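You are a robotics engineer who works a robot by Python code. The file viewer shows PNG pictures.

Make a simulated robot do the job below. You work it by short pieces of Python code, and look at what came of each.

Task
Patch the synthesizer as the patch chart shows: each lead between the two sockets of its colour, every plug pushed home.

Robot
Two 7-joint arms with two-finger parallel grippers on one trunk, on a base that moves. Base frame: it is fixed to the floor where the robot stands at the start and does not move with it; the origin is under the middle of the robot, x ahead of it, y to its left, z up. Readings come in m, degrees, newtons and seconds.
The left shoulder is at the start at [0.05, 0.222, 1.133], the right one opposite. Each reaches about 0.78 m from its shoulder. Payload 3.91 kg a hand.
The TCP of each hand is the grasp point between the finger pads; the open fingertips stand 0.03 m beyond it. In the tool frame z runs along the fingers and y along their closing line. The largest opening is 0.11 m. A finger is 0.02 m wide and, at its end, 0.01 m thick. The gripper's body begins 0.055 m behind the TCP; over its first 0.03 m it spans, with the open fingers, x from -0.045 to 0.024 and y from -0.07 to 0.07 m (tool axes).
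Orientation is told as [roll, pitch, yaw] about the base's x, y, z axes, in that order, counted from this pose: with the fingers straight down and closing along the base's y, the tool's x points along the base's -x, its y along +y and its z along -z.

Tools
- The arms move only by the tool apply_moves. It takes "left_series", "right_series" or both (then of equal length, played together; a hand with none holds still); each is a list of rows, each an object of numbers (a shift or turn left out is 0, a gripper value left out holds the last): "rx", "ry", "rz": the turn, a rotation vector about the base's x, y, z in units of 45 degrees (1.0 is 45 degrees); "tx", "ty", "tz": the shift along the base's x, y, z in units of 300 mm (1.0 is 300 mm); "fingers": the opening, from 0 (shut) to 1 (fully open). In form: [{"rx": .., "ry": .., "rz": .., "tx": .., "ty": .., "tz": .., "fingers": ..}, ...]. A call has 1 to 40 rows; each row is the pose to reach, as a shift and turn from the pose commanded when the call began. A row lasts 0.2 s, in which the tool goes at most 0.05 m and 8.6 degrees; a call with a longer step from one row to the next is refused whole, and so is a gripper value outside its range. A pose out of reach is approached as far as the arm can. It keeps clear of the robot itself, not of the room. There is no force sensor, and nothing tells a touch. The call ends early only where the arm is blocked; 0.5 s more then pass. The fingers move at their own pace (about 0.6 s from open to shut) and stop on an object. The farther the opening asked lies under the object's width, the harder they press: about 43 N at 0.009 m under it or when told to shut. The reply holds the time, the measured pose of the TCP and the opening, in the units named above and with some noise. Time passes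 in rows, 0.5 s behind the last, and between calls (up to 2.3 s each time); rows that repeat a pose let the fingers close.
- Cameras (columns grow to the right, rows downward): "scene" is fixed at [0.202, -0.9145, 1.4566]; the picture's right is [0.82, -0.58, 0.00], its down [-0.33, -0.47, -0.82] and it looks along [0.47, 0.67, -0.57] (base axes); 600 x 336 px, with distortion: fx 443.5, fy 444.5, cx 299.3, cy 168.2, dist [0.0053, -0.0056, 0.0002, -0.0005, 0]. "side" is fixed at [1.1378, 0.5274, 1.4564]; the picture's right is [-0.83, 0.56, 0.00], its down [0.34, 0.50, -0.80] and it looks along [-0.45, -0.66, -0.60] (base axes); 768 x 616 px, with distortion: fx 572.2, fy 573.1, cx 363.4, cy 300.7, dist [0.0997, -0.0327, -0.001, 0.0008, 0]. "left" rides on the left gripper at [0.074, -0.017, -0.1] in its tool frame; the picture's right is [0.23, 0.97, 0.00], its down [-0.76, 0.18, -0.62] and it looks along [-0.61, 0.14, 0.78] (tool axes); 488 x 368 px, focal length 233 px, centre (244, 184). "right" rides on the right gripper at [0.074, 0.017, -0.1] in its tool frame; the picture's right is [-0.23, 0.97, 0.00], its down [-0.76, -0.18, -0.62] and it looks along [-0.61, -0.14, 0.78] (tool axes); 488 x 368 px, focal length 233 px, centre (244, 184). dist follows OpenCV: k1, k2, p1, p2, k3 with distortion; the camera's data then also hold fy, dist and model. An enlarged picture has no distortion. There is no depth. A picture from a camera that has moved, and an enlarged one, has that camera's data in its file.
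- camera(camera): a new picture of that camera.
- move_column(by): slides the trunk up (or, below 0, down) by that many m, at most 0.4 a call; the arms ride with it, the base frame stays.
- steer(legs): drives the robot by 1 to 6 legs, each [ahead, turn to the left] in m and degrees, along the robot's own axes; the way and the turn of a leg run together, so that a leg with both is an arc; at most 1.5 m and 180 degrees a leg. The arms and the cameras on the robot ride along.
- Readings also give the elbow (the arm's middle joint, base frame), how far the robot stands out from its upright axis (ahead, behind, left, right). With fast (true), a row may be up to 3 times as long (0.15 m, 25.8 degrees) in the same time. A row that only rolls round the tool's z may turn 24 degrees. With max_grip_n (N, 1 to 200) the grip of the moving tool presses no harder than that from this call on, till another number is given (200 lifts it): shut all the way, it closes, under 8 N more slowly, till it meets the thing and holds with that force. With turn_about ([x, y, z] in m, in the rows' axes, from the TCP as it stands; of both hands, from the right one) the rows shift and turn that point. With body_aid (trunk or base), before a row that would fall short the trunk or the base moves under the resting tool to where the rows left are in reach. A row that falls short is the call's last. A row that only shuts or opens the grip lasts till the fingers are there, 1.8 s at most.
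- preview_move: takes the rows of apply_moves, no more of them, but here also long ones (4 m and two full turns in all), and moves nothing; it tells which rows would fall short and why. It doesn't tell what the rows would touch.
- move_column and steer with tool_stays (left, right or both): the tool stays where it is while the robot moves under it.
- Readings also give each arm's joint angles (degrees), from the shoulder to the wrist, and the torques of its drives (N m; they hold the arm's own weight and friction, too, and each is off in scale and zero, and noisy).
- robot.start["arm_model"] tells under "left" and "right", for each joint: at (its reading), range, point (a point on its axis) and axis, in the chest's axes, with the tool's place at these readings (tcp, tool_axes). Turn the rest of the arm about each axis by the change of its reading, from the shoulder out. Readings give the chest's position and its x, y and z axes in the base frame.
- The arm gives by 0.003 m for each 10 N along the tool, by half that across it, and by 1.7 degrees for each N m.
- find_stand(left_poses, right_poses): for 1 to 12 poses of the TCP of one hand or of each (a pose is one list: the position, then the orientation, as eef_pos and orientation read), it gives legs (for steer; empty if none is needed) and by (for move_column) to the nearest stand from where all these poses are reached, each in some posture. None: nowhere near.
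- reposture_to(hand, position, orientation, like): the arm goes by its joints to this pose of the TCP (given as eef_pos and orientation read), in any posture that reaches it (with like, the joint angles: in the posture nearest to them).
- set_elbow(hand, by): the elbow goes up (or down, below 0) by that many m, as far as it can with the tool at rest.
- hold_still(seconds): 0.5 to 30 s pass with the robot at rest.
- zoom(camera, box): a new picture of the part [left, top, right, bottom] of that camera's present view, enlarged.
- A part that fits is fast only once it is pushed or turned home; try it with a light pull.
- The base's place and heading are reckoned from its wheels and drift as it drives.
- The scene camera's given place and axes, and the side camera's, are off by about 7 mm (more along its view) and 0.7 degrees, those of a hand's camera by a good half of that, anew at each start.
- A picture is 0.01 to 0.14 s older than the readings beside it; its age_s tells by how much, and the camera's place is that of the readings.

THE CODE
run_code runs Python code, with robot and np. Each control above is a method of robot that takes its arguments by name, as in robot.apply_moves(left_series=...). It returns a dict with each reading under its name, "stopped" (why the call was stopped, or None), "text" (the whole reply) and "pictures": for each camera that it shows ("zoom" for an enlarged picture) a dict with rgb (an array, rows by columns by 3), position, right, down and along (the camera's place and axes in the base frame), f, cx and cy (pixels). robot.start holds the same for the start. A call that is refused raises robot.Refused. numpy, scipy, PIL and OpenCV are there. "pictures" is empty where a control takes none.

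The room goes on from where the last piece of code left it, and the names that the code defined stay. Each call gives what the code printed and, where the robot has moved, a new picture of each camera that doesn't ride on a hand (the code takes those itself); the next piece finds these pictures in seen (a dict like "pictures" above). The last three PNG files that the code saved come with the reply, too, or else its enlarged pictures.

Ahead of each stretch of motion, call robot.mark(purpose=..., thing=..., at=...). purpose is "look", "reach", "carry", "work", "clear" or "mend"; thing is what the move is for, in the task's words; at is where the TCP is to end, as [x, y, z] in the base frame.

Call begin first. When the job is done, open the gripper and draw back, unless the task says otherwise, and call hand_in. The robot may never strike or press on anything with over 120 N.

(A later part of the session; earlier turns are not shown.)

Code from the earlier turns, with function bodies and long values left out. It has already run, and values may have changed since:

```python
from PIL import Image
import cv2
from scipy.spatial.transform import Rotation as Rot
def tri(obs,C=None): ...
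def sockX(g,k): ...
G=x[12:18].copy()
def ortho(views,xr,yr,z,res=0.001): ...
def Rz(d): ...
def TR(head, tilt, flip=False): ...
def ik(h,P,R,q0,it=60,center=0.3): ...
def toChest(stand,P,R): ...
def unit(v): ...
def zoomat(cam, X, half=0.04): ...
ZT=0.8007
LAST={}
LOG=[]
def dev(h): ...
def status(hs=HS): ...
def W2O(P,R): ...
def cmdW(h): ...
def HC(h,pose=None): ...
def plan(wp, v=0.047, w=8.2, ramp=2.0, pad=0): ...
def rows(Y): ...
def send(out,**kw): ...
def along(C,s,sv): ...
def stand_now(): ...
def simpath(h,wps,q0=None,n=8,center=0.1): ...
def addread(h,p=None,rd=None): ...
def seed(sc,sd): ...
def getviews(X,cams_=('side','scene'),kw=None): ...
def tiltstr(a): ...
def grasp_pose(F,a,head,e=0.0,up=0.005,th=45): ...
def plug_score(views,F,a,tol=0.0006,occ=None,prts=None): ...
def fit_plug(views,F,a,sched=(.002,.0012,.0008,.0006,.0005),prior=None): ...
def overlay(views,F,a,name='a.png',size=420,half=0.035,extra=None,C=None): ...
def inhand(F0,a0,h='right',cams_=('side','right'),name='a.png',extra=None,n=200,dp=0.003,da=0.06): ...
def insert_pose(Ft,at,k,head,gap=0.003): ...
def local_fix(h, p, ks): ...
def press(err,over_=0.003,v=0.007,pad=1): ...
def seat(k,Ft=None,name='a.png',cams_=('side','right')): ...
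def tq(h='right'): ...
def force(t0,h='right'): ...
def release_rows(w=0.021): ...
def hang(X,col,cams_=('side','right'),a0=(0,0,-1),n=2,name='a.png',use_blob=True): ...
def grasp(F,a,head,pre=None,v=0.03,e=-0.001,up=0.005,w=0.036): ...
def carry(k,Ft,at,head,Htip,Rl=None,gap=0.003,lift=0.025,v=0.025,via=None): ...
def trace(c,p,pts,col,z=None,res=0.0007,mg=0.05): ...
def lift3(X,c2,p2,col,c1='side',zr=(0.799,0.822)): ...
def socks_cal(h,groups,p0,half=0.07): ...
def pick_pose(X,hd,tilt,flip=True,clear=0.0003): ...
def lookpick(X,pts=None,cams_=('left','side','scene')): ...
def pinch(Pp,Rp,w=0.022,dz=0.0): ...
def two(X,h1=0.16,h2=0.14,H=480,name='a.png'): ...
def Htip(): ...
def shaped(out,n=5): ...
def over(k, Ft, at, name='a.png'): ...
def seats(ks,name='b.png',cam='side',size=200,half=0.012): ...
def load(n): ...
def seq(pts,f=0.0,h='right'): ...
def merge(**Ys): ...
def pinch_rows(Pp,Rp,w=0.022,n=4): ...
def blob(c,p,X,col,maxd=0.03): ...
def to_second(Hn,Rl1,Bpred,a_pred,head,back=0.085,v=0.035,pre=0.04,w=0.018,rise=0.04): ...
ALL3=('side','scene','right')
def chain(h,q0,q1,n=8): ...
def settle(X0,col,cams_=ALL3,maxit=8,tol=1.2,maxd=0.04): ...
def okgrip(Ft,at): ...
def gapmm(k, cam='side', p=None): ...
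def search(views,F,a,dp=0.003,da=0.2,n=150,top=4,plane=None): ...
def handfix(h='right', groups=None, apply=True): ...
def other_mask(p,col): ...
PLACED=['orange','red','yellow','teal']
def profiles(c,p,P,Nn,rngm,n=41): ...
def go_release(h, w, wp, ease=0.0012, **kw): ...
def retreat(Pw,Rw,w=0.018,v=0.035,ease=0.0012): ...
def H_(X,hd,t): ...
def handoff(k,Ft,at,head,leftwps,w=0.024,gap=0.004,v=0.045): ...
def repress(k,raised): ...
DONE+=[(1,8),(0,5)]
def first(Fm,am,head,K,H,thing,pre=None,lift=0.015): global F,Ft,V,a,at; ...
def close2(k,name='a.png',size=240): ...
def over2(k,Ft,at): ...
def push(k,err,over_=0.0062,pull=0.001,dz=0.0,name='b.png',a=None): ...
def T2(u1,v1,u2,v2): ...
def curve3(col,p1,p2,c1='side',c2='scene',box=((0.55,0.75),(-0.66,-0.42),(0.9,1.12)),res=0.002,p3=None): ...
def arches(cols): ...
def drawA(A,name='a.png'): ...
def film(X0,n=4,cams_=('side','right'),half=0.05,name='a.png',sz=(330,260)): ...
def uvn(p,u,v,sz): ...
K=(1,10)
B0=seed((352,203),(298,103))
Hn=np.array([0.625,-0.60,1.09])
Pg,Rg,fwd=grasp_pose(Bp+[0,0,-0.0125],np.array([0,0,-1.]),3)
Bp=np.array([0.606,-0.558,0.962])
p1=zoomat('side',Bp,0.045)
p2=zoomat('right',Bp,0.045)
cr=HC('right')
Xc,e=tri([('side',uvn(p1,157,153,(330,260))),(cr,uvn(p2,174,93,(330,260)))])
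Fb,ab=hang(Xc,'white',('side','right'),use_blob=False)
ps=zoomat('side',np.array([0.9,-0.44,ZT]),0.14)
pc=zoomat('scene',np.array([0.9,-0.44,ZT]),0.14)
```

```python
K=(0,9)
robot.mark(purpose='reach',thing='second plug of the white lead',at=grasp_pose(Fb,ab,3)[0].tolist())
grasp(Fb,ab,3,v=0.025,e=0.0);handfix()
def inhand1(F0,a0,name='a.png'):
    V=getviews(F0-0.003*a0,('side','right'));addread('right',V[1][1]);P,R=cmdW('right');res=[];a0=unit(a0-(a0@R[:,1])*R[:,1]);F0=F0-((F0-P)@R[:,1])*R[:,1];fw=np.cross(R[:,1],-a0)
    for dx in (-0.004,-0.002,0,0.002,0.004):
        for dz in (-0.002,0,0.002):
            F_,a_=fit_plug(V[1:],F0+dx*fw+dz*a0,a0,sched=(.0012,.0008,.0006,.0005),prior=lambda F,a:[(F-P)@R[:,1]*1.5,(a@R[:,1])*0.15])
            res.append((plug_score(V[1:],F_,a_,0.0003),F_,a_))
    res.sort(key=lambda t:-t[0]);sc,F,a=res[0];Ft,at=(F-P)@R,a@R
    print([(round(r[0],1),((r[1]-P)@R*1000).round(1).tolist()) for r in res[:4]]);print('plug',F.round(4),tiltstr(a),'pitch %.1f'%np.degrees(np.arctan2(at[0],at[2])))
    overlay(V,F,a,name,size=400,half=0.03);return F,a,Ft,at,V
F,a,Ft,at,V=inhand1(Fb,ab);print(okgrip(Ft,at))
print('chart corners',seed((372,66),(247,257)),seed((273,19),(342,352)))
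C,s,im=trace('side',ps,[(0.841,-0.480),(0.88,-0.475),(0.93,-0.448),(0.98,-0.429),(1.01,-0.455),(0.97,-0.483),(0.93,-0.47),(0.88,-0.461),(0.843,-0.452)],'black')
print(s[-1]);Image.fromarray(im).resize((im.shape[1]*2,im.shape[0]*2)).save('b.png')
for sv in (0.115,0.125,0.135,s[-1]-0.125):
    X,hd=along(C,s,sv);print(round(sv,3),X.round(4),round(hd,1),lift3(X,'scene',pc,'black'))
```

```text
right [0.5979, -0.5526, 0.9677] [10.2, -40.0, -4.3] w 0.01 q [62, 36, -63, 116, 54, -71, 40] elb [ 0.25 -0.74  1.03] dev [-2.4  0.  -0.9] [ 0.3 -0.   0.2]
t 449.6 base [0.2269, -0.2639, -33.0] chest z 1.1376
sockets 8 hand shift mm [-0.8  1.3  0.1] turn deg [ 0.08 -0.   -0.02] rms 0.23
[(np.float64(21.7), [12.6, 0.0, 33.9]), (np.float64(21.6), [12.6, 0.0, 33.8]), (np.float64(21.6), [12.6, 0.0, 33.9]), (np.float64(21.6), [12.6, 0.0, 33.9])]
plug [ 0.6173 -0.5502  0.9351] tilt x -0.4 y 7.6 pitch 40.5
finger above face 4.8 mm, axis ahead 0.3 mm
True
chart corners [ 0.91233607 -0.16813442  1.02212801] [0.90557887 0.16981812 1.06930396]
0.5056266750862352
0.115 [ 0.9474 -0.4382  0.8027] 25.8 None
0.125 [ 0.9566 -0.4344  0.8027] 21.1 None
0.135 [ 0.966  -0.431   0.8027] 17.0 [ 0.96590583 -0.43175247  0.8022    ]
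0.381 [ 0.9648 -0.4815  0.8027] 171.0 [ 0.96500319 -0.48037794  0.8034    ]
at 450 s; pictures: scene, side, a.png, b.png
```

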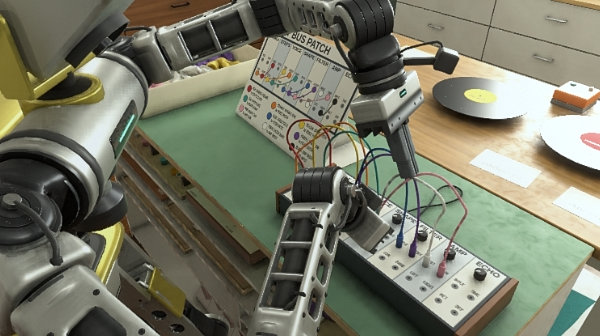

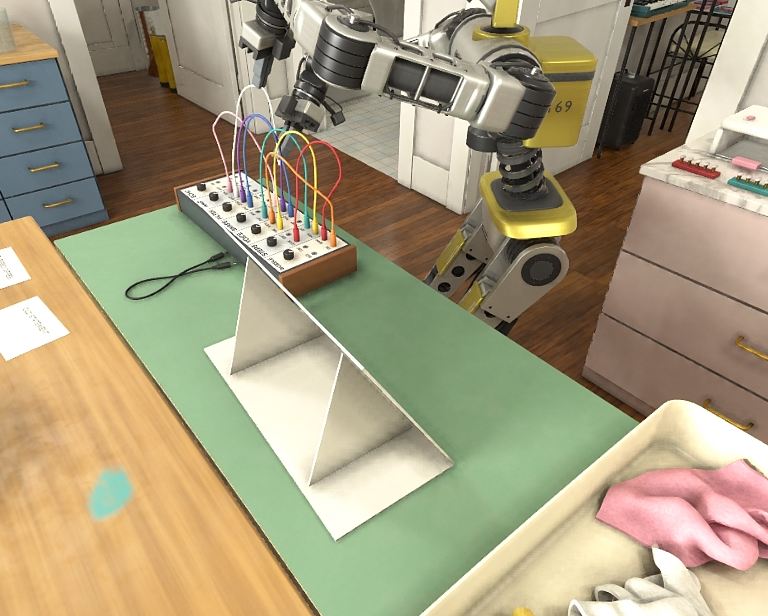

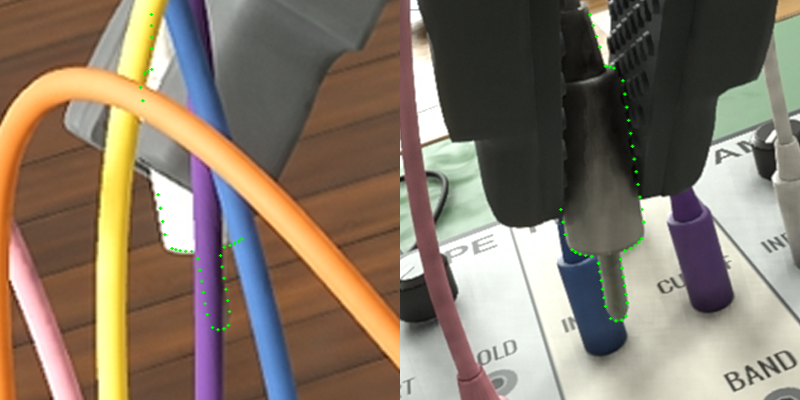

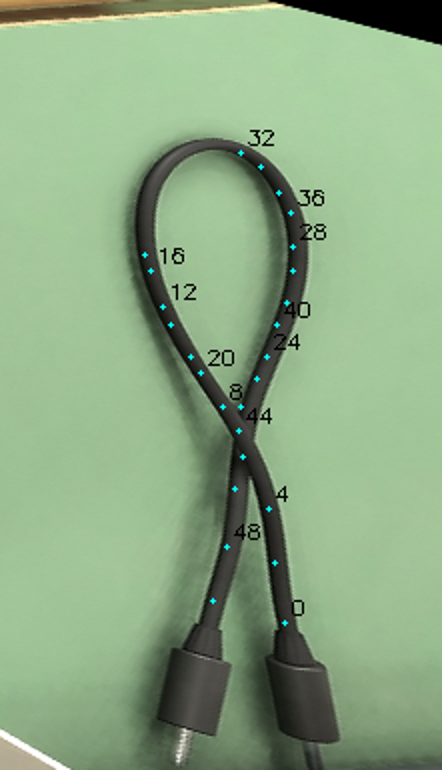

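```python
LEADS=dict(orange=((0,0),(1,5)),red=((0,1),(1,2)),yellow=((0,2),(1,4)),teal=((0,3),(1,6)),blue=((0,5),(1,8)),purple=((0,6),(1,9)),pink=((0,7),(1,11)),white=((0,9),(1,10)))
AP=[]
for c_,(k1,k2) in LEADS.items():
    S1,S2=sockX(G,k1),sockX(G,k2);d=np.linalg.norm(S2-S1);t=np.linspace(0,np.pi,30);top=1.065 if d<0.12 else 1.045
    Pp_=(S1+S2)/2+np.cos(t)[:,None]*(S1-S2)/2*max(1,0.07/d);Pp_[:,2]=0.86+(top-0.86)*np.sin(t)**0.4
    if c_ in('orange','pink'): Pp_[:,0]+=0.03*np.sin(t)
    AP.append(Pp_)
AP=np.vstack(AP)
def clear(h,P,R,q):
    Pc,Rc=toChest(stand_now(),*W2O(P,R));q,e,mg,pts=ik(h,Pc,Rc,q,it=14,center=0.03);sn=stand_now()
    W=np.array([Rz(sn[2])@p+[sn[0],sn[1],sn[3]] for p in pts]);W=W+(P-W[-1])*0
    return q,e,mg,W
def segd(A,B,Q):
    t=np.clip((Q-A)@(B-A)/((B-A)@(B-A)),0,1);return np.linalg.norm(Q-(A+t[:,None]*(B-A)),axis=1).min()
def simclear(h,wps,q0=None,n=6):
    q=np.array(LAST[h+'_joint angles']) if q0 is None else np.array(q0,float);P0,R0_=cmdW(h) if q0 is None else wps[0][:2]
    for w in wps:
        P,R=w[:2];rv=Rot.from_matrix(R@R0_.T).as_rotvec();m=[9,9,9];mm=999;me=0
        for t in np.linspace(0,1,n+1)[1:]:
            Pt,Rt=P0+t*(P-P0),Rot.from_rotvec(t*rv).as_matrix()@R0_;q,e,mg,W=clear(h,Pt,Rt,q);mm=min(mm,mg);me=max(me,e)
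            m=np.minimum(m,[segd(W[3],W[5],AP),segd(W[5],Pt-0.06*Rt[:,2],AP),segd(Pt-0.06*Rt[:,2],Pt+0.03*Rt[:,2],AP)])
        P0,R0_=P,R;print('  ',P.round(3),q.round().astype(int).tolist(),'mg',round(mm),'err',round(me,3),'elb',W[3].round(2),'wr',W[5].round(2),'clear fore/hand/fing',m.round(3))
    return q
Xk,hdk=along(C,s,0.128)
for X_,hd,tilt in ((Xk,5,38),(Xk,-10,33),(np.array([0.9648,-0.4812,0.8027]),-15,38)):
    Pp,Rp=pick_pose(X_,hd,tilt);print(X_.round(3),hd,tilt)
    simclear('left',[H_((0.63,-0.595,1.16),-68,28),H_((0.78,-0.54,1.17),-40,38),H_((0.92,-0.47,1.02),hd-5,tilt+3),(Pp+[0,0,0.07],Rp),(Pp,Rp)])
```

```text
[ 0.959 -0.433  0.803] 5 38
   [ 0.625 -0.583  1.185] [115, 10, -83, 75, -84, 83, 34] mg 32 err 0.0 elb [ 0.63 -0.22  1.27] wr [ 0.59 -0.5   1.35] clear fore/hand/fing [0.196 0.136 0.063]
   [ 0.767 -0.529  1.192] [117, 20, -92, 74, -96, 78, 48] mg 33 err 0.0 elb [ 0.65 -0.17  1.27] wr [ 0.67 -0.45  1.34] clear fore/hand/fing [0.235 0.174 0.097]
   [ 0.902 -0.47   1.041] [103, 18, -106, 59, -114, 76, 79] mg 38 err 0.0 elb [ 0.67 -0.2   1.2 ] wr [ 0.77 -0.47  1.18] clear fore/hand/fing [0.137 0.152 0.143]
   [ 0.949 -0.434  0.901] [87, 16, -107, 43, -117, 63, 78] mg 39 err 0.0 elb [ 0.67 -0.21  1.12] wr [ 0.83 -0.44  1.05] clear fore/hand/fing [0.078 0.119 0.17 ]
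   [ 0.949 -0.434  0.831] [79, 10, -107, 32, -119, 56, 77] mg 30 err 0.0 elb [ 0.65 -0.23  1.07] wr [ 0.83 -0.44  0.98] clear fore/hand/fing [0.049 0.118 0.212]
[ 0.959 -0.433  0.803] -10 33
   [ 0.625 -0.583  1.185] [115, 10, -83, 75, -84, 83, 34] mg 32 err 0.0 elb [ 0.63 -0.22  1.27] wr [ 0.59 -0.5   1.35] clear fore/hand/fing [0.196 0.136 0.063]
   [ 0.767 -0.529  1.192] [117, 20, -92, 74, -96, 78, 48] mg 33 err 0.0 elb [ 0.65 -0.17  1.27] wr [ 0.67 -0.45  1.34] clear fore/hand/fing [0.235 0.174 0.097]
   [ 0.904 -0.466  1.043] [102, 24, -102, 62, -108, 70, 61] mg 38 err 0.0 elb [ 0.68 -0.17  1.19] wr [ 0.79 -0.43  1.2 ] clear fore/hand/fing [0.152 0.161 0.143]
   [ 0.951 -0.432  0.901] [87, 21, -103, 46, -111, 58, 58] mg 44 err 0.0 elb [ 0.68 -0.18  1.12] wr [ 0.84 -0.41  1.06] clear fore/hand/fing [0.104 0.136 0.176]
   [ 0.951 -0.432  0.831] [79, 17, -102, 37, -113, 51, 57] mg 35 err 0.0 elb [ 0.66 -0.2   1.08] wr [ 0.84 -0.41  0.99] clear fore/hand/fing [0.079 0.136 0.219]
[ 0.965 -0.481  0.803] -15 38
   [ 0.625 -0.583  1.185] [115, 10, -83, 75, -84, 83, 34] mg 32 err 0.0 elb [ 0.63 -0.22  1.27] wr [ 0.59 -0.5   1.35] clear fore/hand/fing [0.196 0.136 0.063]
   [ 0.767 -0.529  1.192] [117, 20, -92, 74, -96, 78, 48] mg 33 err 0.0 elb [ 0.65 -0.17  1.27] wr [ 0.67 -0.45  1.34] clear fore/hand/fing [0.235 0.174 0.097]
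   [ 0.903 -0.464  1.041] [102, 28, -102, 70, -113, 65, 62] mg 39 err 0.0 elb [ 0.68 -0.15  1.19] wr [ 0.78 -0.42  1.18] clear fore/hand/fing [0.146 0.153 0.143]
   [ 0.954 -0.478  0.901] [85, 13, -102, 37, -113, 52, 54] mg 35 err 0.0 elb [ 0.66 -0.22  1.11] wr [ 0.84 -0.45  1.05] clear fore/hand/fing [0.074 0.127 0.171]
   [ 0.954 -0.478  0.831] [76, 6, -101, 20, -113, 43, 49] mg 18 err 0.0 elb [ 0.64 -0.25  1.06] wr [ 0.84 -0.45  0.98] clear fore/hand/fing [0.033 0.128 0.219]
at 450 s; pictures: none, as the robot has not moved
```

```python
for i,l in enumerate(LOG):
    d=l[0]
    if d['left_eef_pos'][2]<0.845 and d['left_width']<0.006 and (i==0 or LOG[i-1][0]['left_width']>0.006): print(i,d['left_eef_pos'],d['left_orientation'],d['left_width'],'->',LOG[i+1][0]['left_width'])
q0=[87,21,-103,46,-111,58,58]
for sv in (0.12,0.13):
  Xk,hdk=along(C,s,sv)
  for hd in (0,-10,-20):
    for tilt in (24,30,36,42):
        Pp,Rp=pick_pose(Xk,hd,tilt);q,e,mg,W=clear('left',Pp,Rp,q0);q,e,mg,W=clear('left',Pp,Rp,q)
        print(sv,hd,tilt,q.round().astype(int).tolist(),round(e,3),'fore %.3f'%segd(W[3],W[5],AP),W[3].round(2))
```

```text
3 [0.5661, -0.2202, 0.8305] [-0.2, 0.1, 106.4] 0.0028 -> 0.0028
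21 [0.9113, -0.4893, 0.8312] [0.0, 31.9, 119.5] 0.002 -> 0.0019
37 [0.6659, 0.093, 0.8316] [0.0, -0.1, 127.7] 0.002 -> 0.002
51 [0.7166, -0.1212, 0.8314] [0.3, 0.0, 86.8] 0.0028 -> 0.0027
63 [0.9053, -0.5255, 0.8324] [0.1, 36.1, 125.4] 0.0022 -> 0.0022
79 [0.6942, 0.2075, 0.8301] [0.2, 0.0, 32.5] 0.0026 -> 0.0026
96 [0.6417, -0.0577, 0.8316] [0.0, 10.1, 103.0] 0.0025 -> 0.0028
108 [0.6788, 0.1448, 0.8336] [-0.1, 15.0, -145.0] 0.0016 -> 0.0009
0.12 0 24 [78, 7, -100, 18, -101, 59, 51] 0.01 fore 0.051 [ 0.64 -0.25  1.07]
0.12 0 30 [78, 10, -102, 26, -110, 56, 61] 0.0 fore 0.054 [ 0.65 -0.24  1.07]
0.12 0 36 [79, 14, -106, 38, -118, 55, 74] 0.0 fore 0.060 [ 0.66 -0.22  1.08]
0.12 0 42 [80, 16, -110, 45, -127, 54, 85] 0.0 fore 0.058 [ 0.66 -0.21  1.08]
0.12 -10 24 [77, 3, -96, 8, -98, 56, 33] 0.001 fore 0.042 [ 0.63 -0.26  1.07]
0.12 -10 30 [79, 15, -102, 34, -109, 53, 54] 0.0 fore 0.076 [ 0.66 -0.21  1.08]
0.12 -10 36 [80, 19, -106, 45, -118, 50, 67] 0.0 fore 0.079 [ 0.67 -0.19  1.08]
0.12 -10 42 [80, 21, -110, 52, -128, 48, 79] 0.0 fore 0.077 [ 0.67 -0.18  1.08]
0.12 -20 24 [78, 11, -96, 20, -97, 54, 27] 0.0 fore 0.070 [ 0.65 -0.23  1.07]
0.12 -20 30 [79, 19, -100, 39, -106, 49, 43] 0.0 fore 0.091 [ 0.67 -0.19  1.08]
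0.12 -20 36 [80, 23, -104, 49, -116, 45, 56] 0.0 fore 0.095 [ 0.68 -0.17  1.08]
0.12 -20 42 [80, 26, -108, 55, -128, 42, 69] 0.0 fore 0.093 [ 0.68 -0.16  1.08]
0.13 0 24 [78, 9, -101, 19, -101, 59, 51] 0.017 fore 0.058 [ 0.65 -0.24  1.07]
0.13 0 30 [78, 6, -100, 17, -107, 55, 55] 0.0 fore 0.045 [ 0.64 -0.25  1.07]
0.13 0 36 [79, 13, -106, 33, -117, 53, 71] 0.0 fore 0.061 [ 0.66 -0.22  1.08]
0.13 0 42 [79, 15, -109, 41, -126, 53, 83] 0.0 fore 0.061 [ 0.66 -0.21  1.08]
0.13 -10 24 [78, 8, -98, 16, -98, 56, 36] 0.009 fore 0.060 [ 0.65 -0.24  1.07]
0.13 -10 30 [78, 14, -101, 29, -107, 52, 49] 0.0 fore 0.074 [ 0.66 -0.22  1.08]
0.13 -10 36 [79, 18, -105, 41, -117, 49, 64] 0.0 fore 0.081 [ 0.67 -0.19  1.08]
0.13 -10 42 [80, 21, -109, 49, -127, 47, 77] 0.0 fore 0.081 [ 0.67 -0.18  1.08]
0.13 -20 24 [77, 6, -94, 8, -95, 54, 18] 0.002 fore 0.054 [ 0.64 -0.26  1.07]
0.13 -20 30 [78, 18, -99, 34, -105, 48, 39] 0.0 fore 0.091 [ 0.67 -0.2   1.08]
0.13 -20 36 [79, 23, -104, 45, -114, 44, 53] 0.0 fore 0.098 [ 0.67 -0.17  1.08]
0.13 -20 42 [80, 25, -108, 53, -126, 40, 67] 0.0 fore 0.099 [ 0.68 -0.16  1.08]
at 450 s; pictures: none, as the robot has not moved
```

```python
Xk,hdk=along(C,s,0.127);Pp,Rp=pick_pose(Xk,-8,35)
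wl=[H_((0.632,-0.598,1.145),-68,27),H_((0.72,-0.565,1.165),-52,33),H_((0.83,-0.515,1.12),-30,38)]
wl=[(P,R,0.024) for P,R,_ in wl]
Pi,Ri=insert_pose(Ft,at,K,2,0.004);simpath('right',[(Pi+[0,0,0.03],Ri),(Pi,Ri),(Pi-[0,0,0.025],Ri)],center=0.05)
robot.mark(purpose='carry',thing='second plug of the white lead to FILTER BAND',at=Pi.tolist())
handoff(K,Ft,at,2,wl,v=0.035)
err,a=over2(K,Ft,at)
```

```text
[ 0.647 -0.578  0.942] [65, 31, -69, 105, 48, -68, 35] margin 29 err 0.0 elbow [ 0.28 -0.73  1.03]
   [ 0.647 -0.578  0.912] [62, 31, -71, 104, 45, -65, 36] margin 39 err 0.0 elbow [ 0.27 -0.72  1.02]
   [ 0.647 -0.578  0.887] [60, 31, -72, 103, 43, -62, 36] margin 40 err 0.0 elbow [ 0.27 -0.72  1.01]
left [0.8097, -0.5033, 1.1431] [0.2, 37.8, 149.9] w 0.0239 q [111, 23, -94, 74, -103, 78, 55] elb [ 0.66 -0.16  1.24] dev [-0.   0.4  1. ] [-0.   0.3  0.1]
right [0.6392, -0.5774, 0.9118] [-0.2, -40.6, 2.0] w 0.01 q [61, 32, -70, 104, 45, -65, 34] elb [ 0.27 -0.72  1.02] dev [-1.8 -2.7 -0.5] [-0.1 -0.1  0.2]
t 452.9 base [0.2269, -0.2639, -33.0] chest z 1.1379
sockets 8 hand shift mm [-0.9 -1.5 -0.3] turn deg [-0.15 -0.05  0.15] rms 0.37
plug [ 0.659  -0.5797  0.878 ] tilt x -1.7 y -0.2 score 17.5 in tool [12.2 -0.1 34.5] ay 0.000 pitch 42.2
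fit err [-0.59 -1.8   3.58]
hand shift [-0.08 -0.05  0.13] tip - socket mm [-0.67 -1.85  3.71] sockets [(0, 8), (0, 9), (0, 10)] score 15.4 res 0.2
at 453 s; pictures: scene, side, a.png
```

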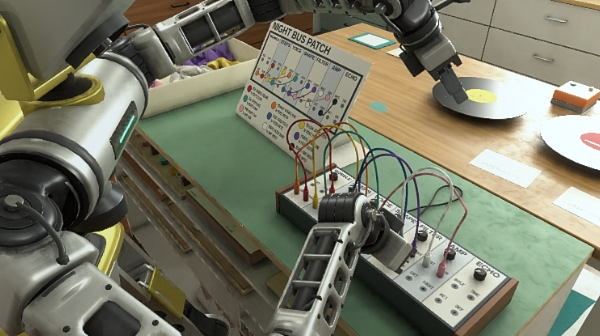

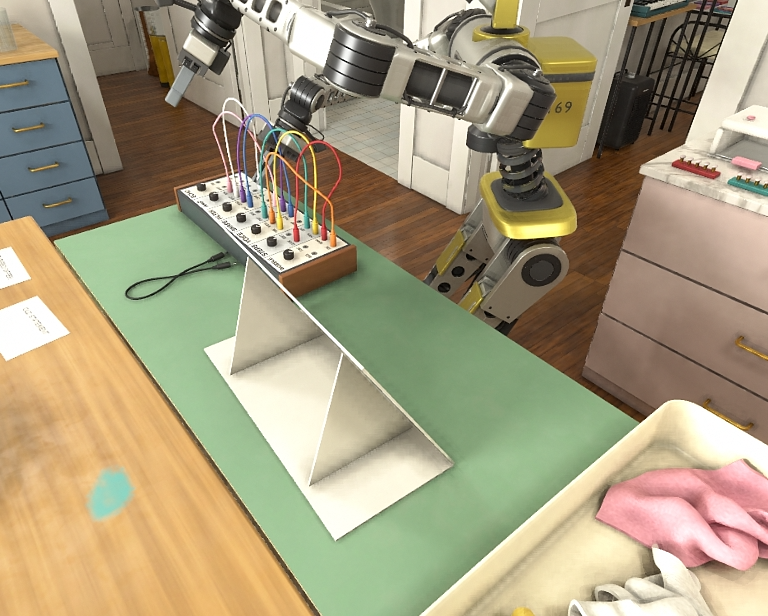

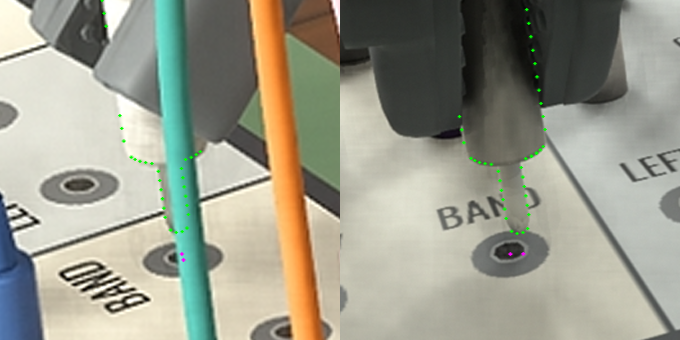

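```python
robot.mark(purpose='work',thing='push the white plug home in FILTER BAND',at=(cmdW('right')[0]+[0.0005,0.0018,-0.018]).tolist())
home=push(K,err+[0.0002,0,0],a=unit([-0.02,-0.003,-1]),pull=0.001)
close2(K,'a.png',400)
```

```text
pressed dev [-0.8 -0.9  5.8] force [ 2.6  1.3 -8.8] gap 0.0
pulled dev [-0.1 -0.9 -1.2] force [1.8 1.9 0.2] w 0.01 gap -0.1
at 455 s; pictures: scene, side, b.png, a.png
```

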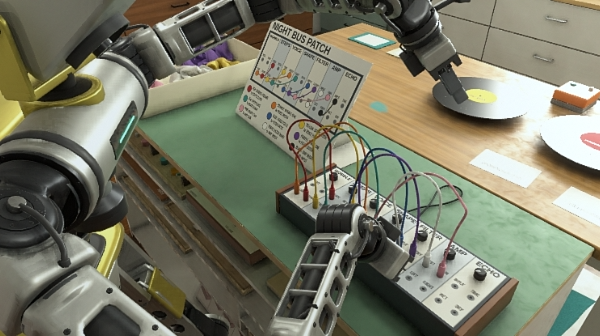

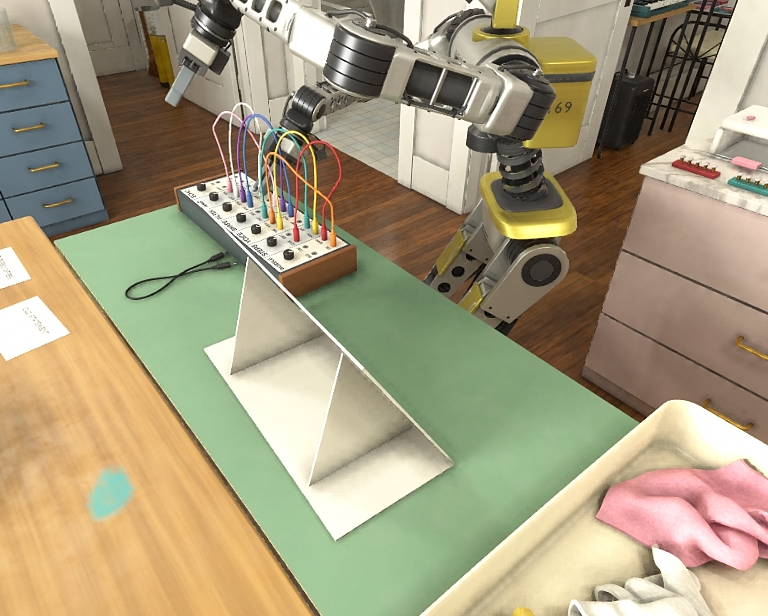

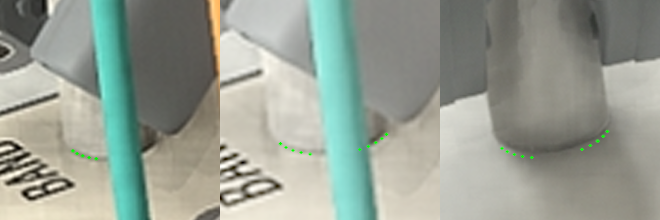

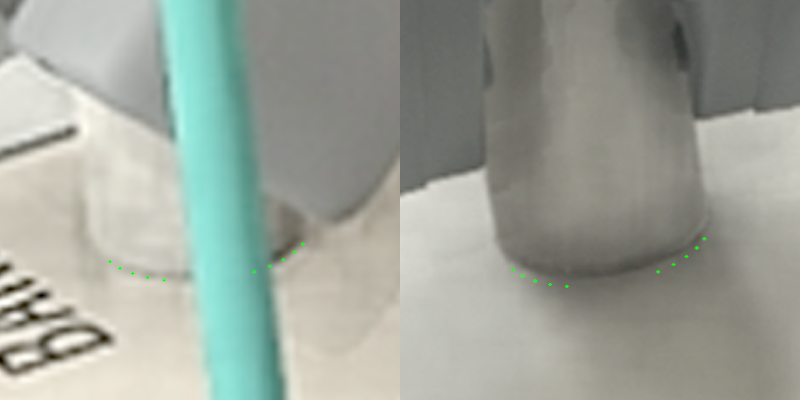

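```python
DONE.append(K);PLACED.append('white');COL='black'
Pw,Rw=np.array([0.575,-0.70,0.975]),TR(5,45)
wl=[H_((0.925,-0.462,0.99),-14,37),(Pp+[0,0,0.065],Rp,0),(Pp+[0,0,0.02],Rp,0)];wl=[(P,R,0.024) for P,R,_ in wl]
simclear('left',wl)
YL=plan({'left':wl},v=0.035,ramp=2.5)['left']
robot.mark(purpose='reach',thing='black lead',at=Pp.tolist())
send(merge(right=retreat(Pw,Rw),left=YL));status()
lookpick(Xk)
```

```text
[ 0.909 -0.458  1.012] [99, 25, -101, 64, -112, 68, 64] mg 39 err 0.0 elb [ 0.68 -0.16  1.17] wr [ 0.79 -0.43  1.16] clear fore/hand/fing [0.133 0.147 0.156]
   [ 0.949 -0.432  0.896] [86, 21, -102, 48, -115, 58, 64] mg 44 err 0.0 elb [ 0.68 -0.18  1.11] wr [ 0.84 -0.41  1.05] clear fore/hand/fing [0.097 0.126 0.173]
   [ 0.949 -0.432  0.851] [81, 19, -102, 43, -117, 53, 64] mg 41 err 0.0 elb [ 0.67 -0.19  1.09] wr [ 0.84 -0.41  1.01] clear fore/hand/fing [0.083 0.128 0.216]
left [0.9463, -0.4321, 0.8514] [0.2, 34.9, 171.6] w 0.0239 q [82, 18, -105, 42, -115, 52, 64] elb [ 0.67 -0.2   1.09] dev [ 1.9 -1.7  0.3] [-0.1  0.1 -0.2]
right [0.5693, -0.6982, 0.9753] [0.2, -44.9, 4.4] w 0.0352 q [61, 56, -60, 110, 68, -57, 13] elb [ 0.15 -0.77  1.06] dev [ 0.8 -2.3  0.3] [ 0.1  0.1 -0.1]
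t 458.2 base [0.2269, -0.2639, -33.0] chest z 1.1381
at 458 s; pictures: scene, side, a.png
```

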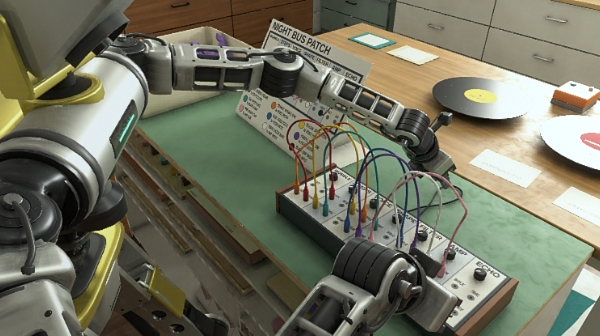

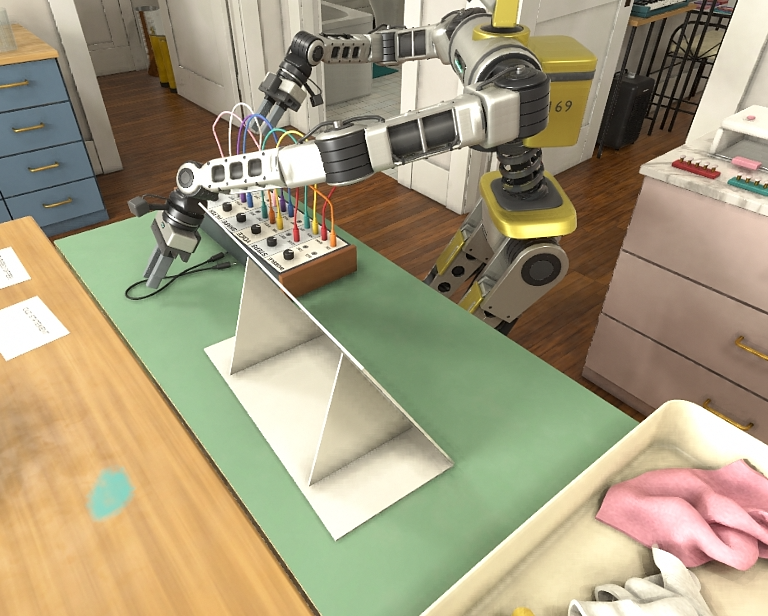

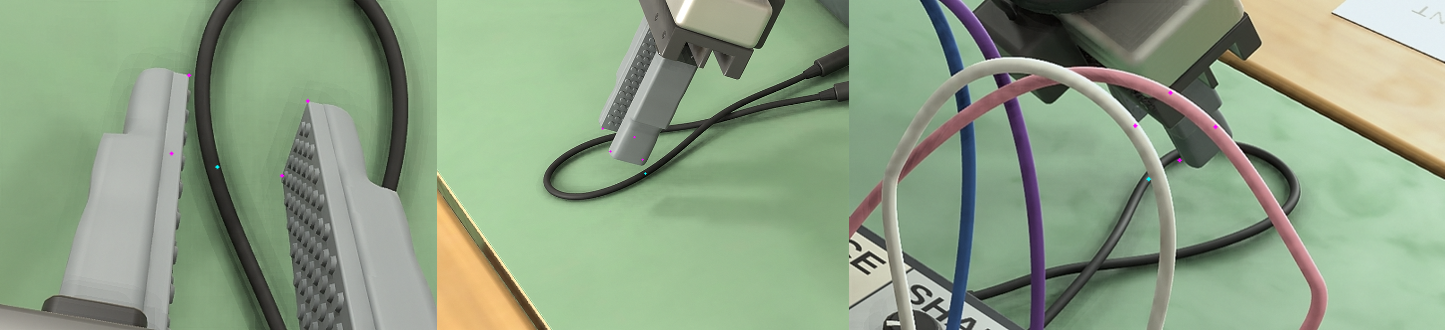

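```python
pinch(Pp+[0,0.0015,0],Rp,w=0.024)
lookpick(Xk)
wl=[H_((0.955,-0.436,0.86),-10,36),H_((0.905,-0.47,1.04),-25,40),H_((0.845,-0.58,1.18),-48,46),H_((0.755,-0.685,1.235),-64,50),H_((0.66,-0.69,1.205),-70,46)]
simclear('left',wl)
out=shaped(plan({'left':wl},v=0.03,ramp=3))
r=robot.preview_move(left_series=rows(out['left']));print(len(out['left']),r['text'])
```

```text
left [0.9451, -0.4282, 0.8302] [0.2, 34.9, 171.6] w 0.0017 q [79, 18, -105, 40, -116, 50, 64] elb [ 0.66 -0.2   1.08] dev [ 0.7  0.7 -0.9] [-0.1  0.1 -0.2]
t 459.7 base [0.2269, -0.2639, -33.0] chest z 1.1381
   [ 0.939 -0.433  0.883] [85, 23, -104, 53, -118, 56, 67] mg 40 err 0.0 elb [ 0.68 -0.17  1.11] wr [ 0.82 -0.41  1.04] clear fore/hand/fing [0.081 0.116 0.205]
   [ 0.889 -0.462  1.061] [102, 30, -97, 73, -112, 67, 56] mg 44 err 0.0 elb [ 0.68 -0.13  1.19] wr [ 0.77 -0.41  1.21] clear fore/hand/fing [0.095 0.111 0.162]
   [ 0.832 -0.565  1.199] [111, 16, -88, 58, -99, 67, 29] mg 39 err 0.0 elb [ 0.65 -0.2   1.24] wr [ 0.73 -0.46  1.33] clear fore/hand/fing [0.17  0.17  0.172]
   [ 0.746 -0.666  1.253] [114, -2, -81, 38, -92, 64, 13] mg 21 err 0.0 elb [ 0.6  -0.28  1.26] wr [ 0.68 -0.53  1.38] clear fore/hand/fing [0.215 0.214 0.184]
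   [ 0.653 -0.671  1.224] [114, 1, -83, 59, -92, 66, 26] mg 22 err 0.0 elb [ 0.61 -0.27  1.26] wr [ 0.6  -0.54  1.36] clear fore/hand/fing [0.216 0.21  0.172]
30 every row is in reach
at 460 s; pictures: scene, side, a.png
```

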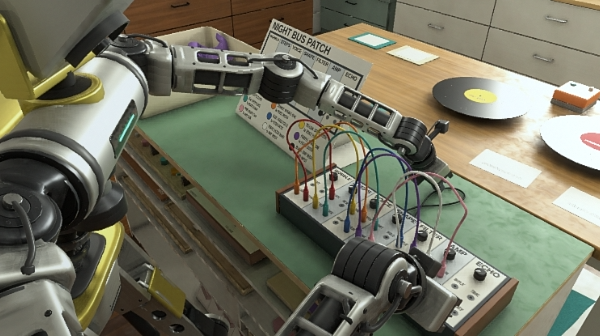

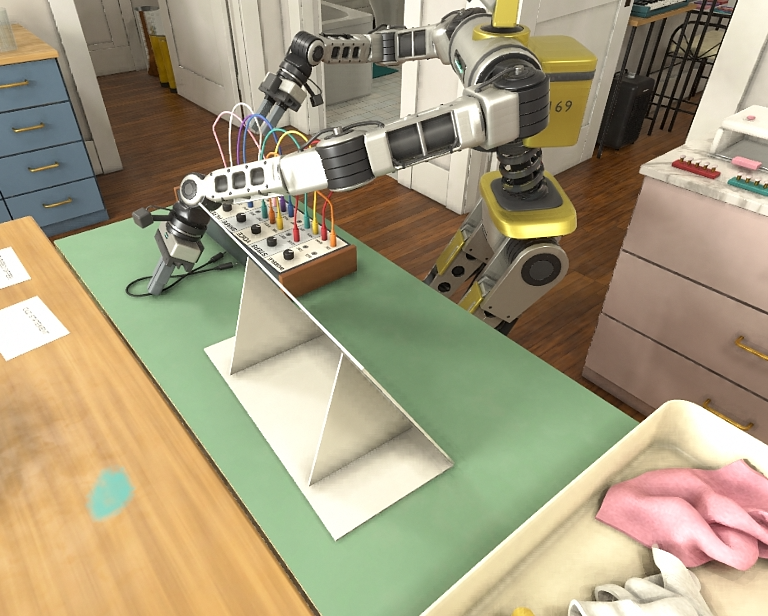

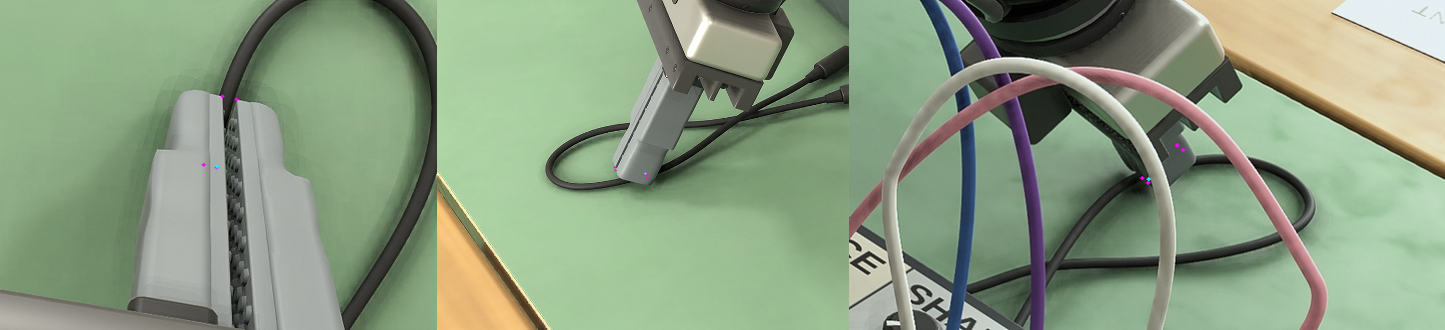

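```python
wl=[H_((0.955,-0.436,0.86),-10,36),H_((0.905,-0.47,1.04),-25,40),H_((0.85,-0.585,1.18),-48,46),H_((0.76,-0.69,1.235),-64,52),H_((0.66,-0.695,1.205),-70,46)]
out=shaped(plan({'left':wl},v=0.028,ramp=3.5))
r=robot.preview_move(left_series=rows(out['left']));print(len(out['left']),r['text'])
if 'every row' in r['text']:
    robot.mark(purpose='carry',thing='black lead to the right hand, over the right end of the synthesizer',at=wl[-1][0].tolist())
    send(out);status()
    two(np.array([0.665,-0.69,1.05]),0.17,0.16,H=520)
    X0=np.array([0.667,-0.715,0.955]);film(X0,4,cams_=('side','scene','right'),name='b.png')
```

```text
32 every row is in reach
left [0.6492, -0.6727, 1.2233] [0.3, 46.2, 109.8] w 0.0016 q [113, 0, -82, 57, -92, 66, 25] elb [ 0.6  -0.27  1.26] dev [ 2.4 -0.3 -1.1] [-0.3  0.1 -0.1]
right [0.5693, -0.6978, 0.9752] [0.2, -44.9, 4.5] w 0.0352 q [61, 56, -60, 110, 68, -57, 13] elb [ 0.15 -0.76  1.06] dev [ 0.8 -1.9  0.2] [ 0.1  0.1 -0. ]
t 466.2 base [0.2269, -0.2639, -33.0] chest z 1.1385
at 475 s; pictures: scene, side, a.png, b.png
```

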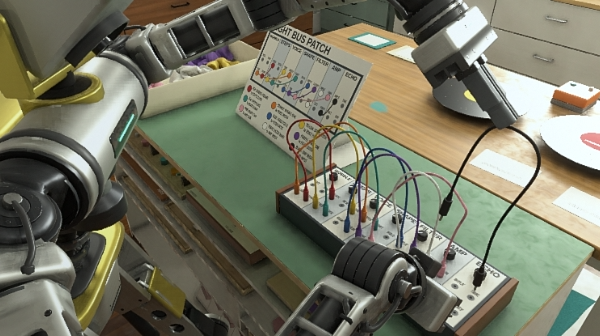

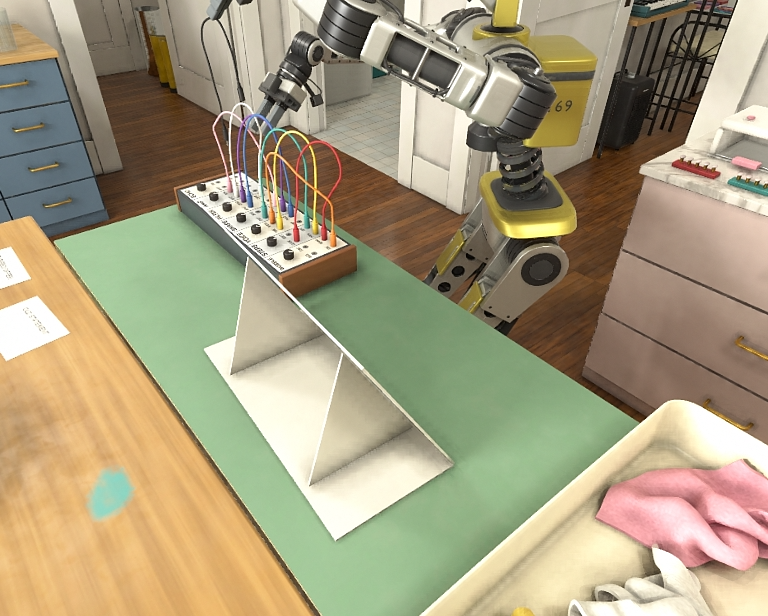

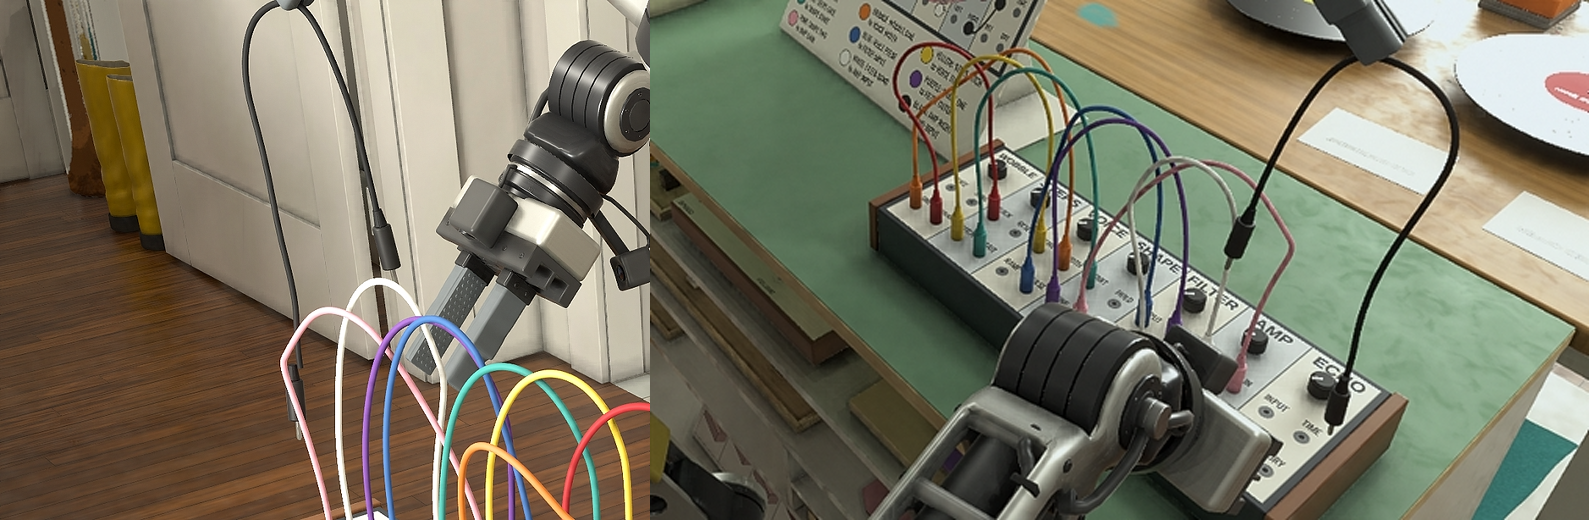

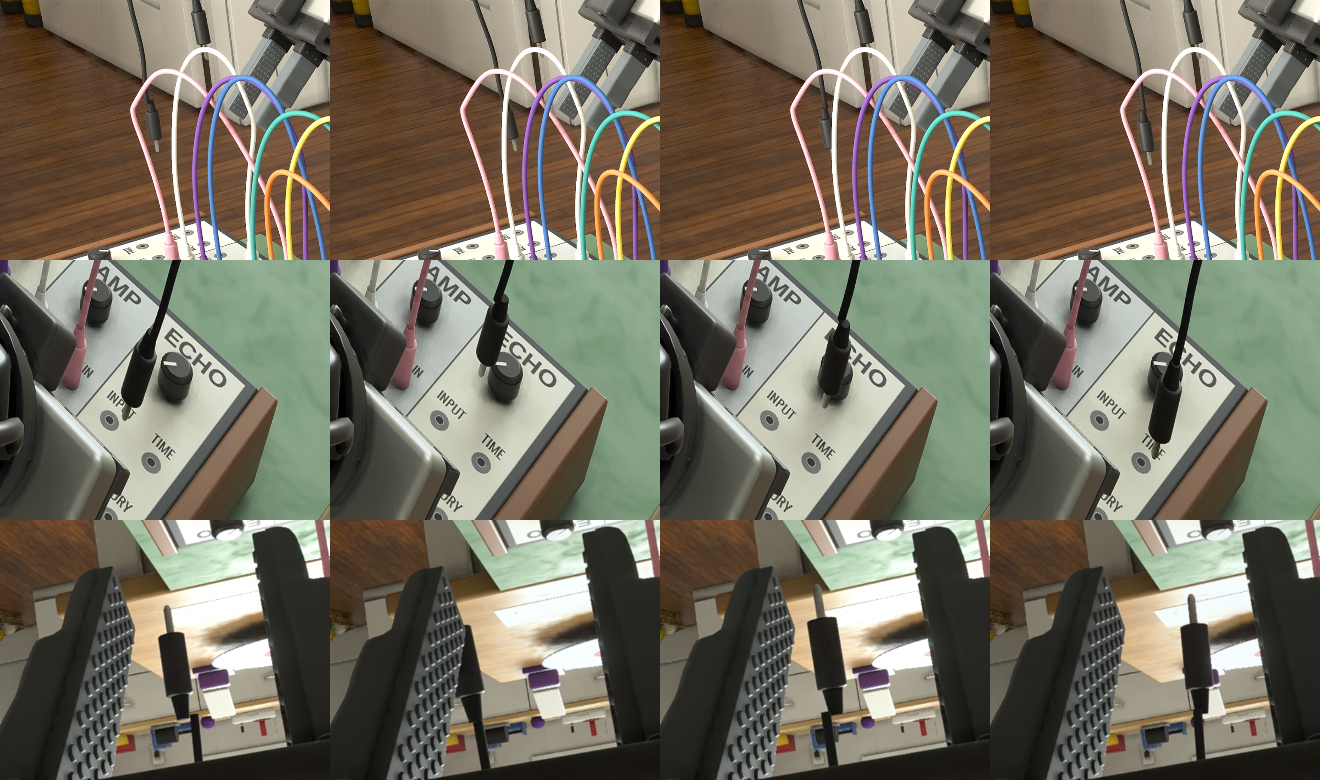

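```python
film(X0,5,cams_=('side','scene','right'),name='b.png',half=0.04)
```

```text
at 486 s; pictures: b.png
```

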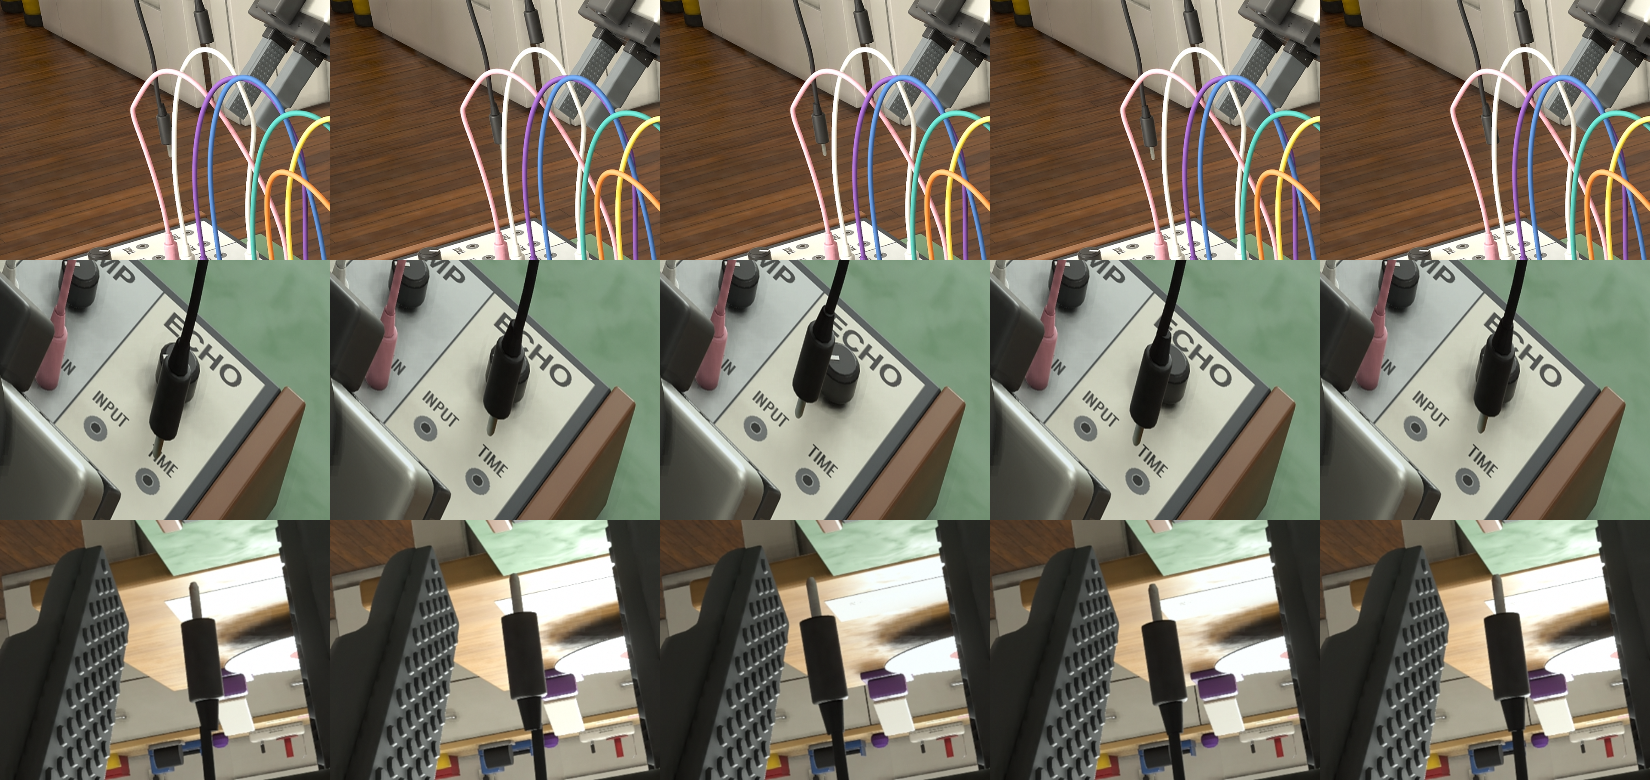

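```python
film(X0,5,cams_=('side','scene','right'),name='b.png',half=0.04)
```

```text
at 489 s; pictures: b.png
```

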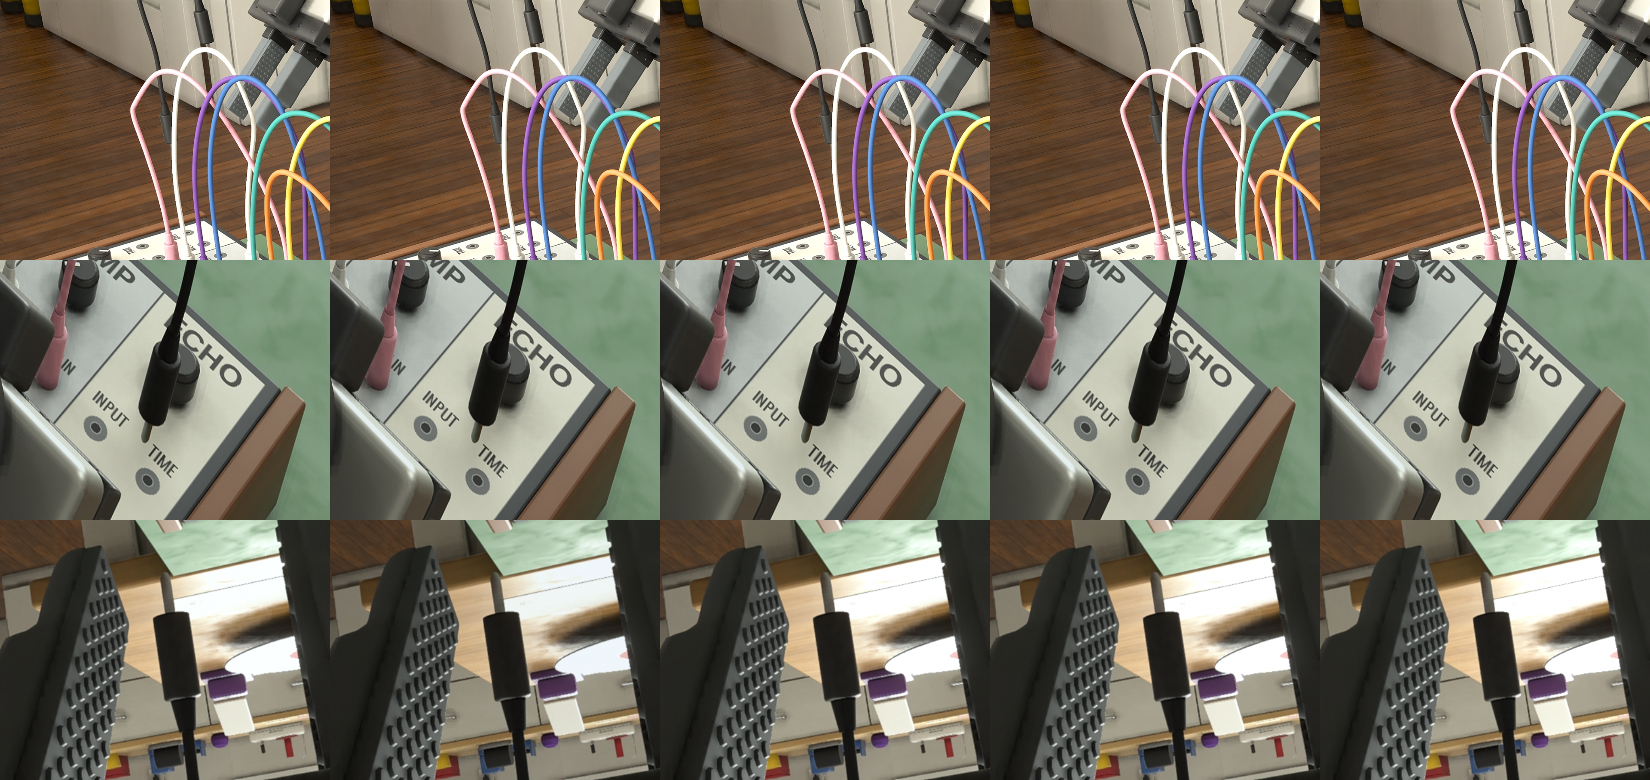

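```python
handfix()
p1=zoomat('side',X0,0.04);p2=zoomat('right',X0,0.04);p3=zoomat('scene',X0,0.04);addread('right',p2);cr=HC('right')
sz=(330,260)
Xc,e=tri([('side',uvn(p1,166,129,sz)),(cr,uvn(p2,177,135,sz)),('scene',uvn(p3,159,124,sz))]);print(Xc,e,Htip())
Fm,am=hang(Xc,'black',ALL3,use_blob=False)
pB1=zoomat('side',np.array([0.64,-0.65,1.06]),0.04);pB2=zoomat('scene',np.array([0.64,-0.65,1.06]),0.04)
Image.fromarray(np.hstack([cv2.resize(np.asarray(p['rgb'],np.uint8),(500,400)) for p in(pB1,pB2)])).save('b.png')
```

```text
sockets 8 hand shift mm [0.5 0.1 0. ] turn deg [ 0.02  0.04 -0.15] rms 0.32
[ 0.66765385 -0.71177071  0.9566947 ] 0.0010032247429675846 [ 0.66  -0.695  1.205]
plug [ 0.6651 -0.712   0.9452] tilt x -2.7 y 0.7 score 22.2
at 489 s; pictures: a.png, b.png
```

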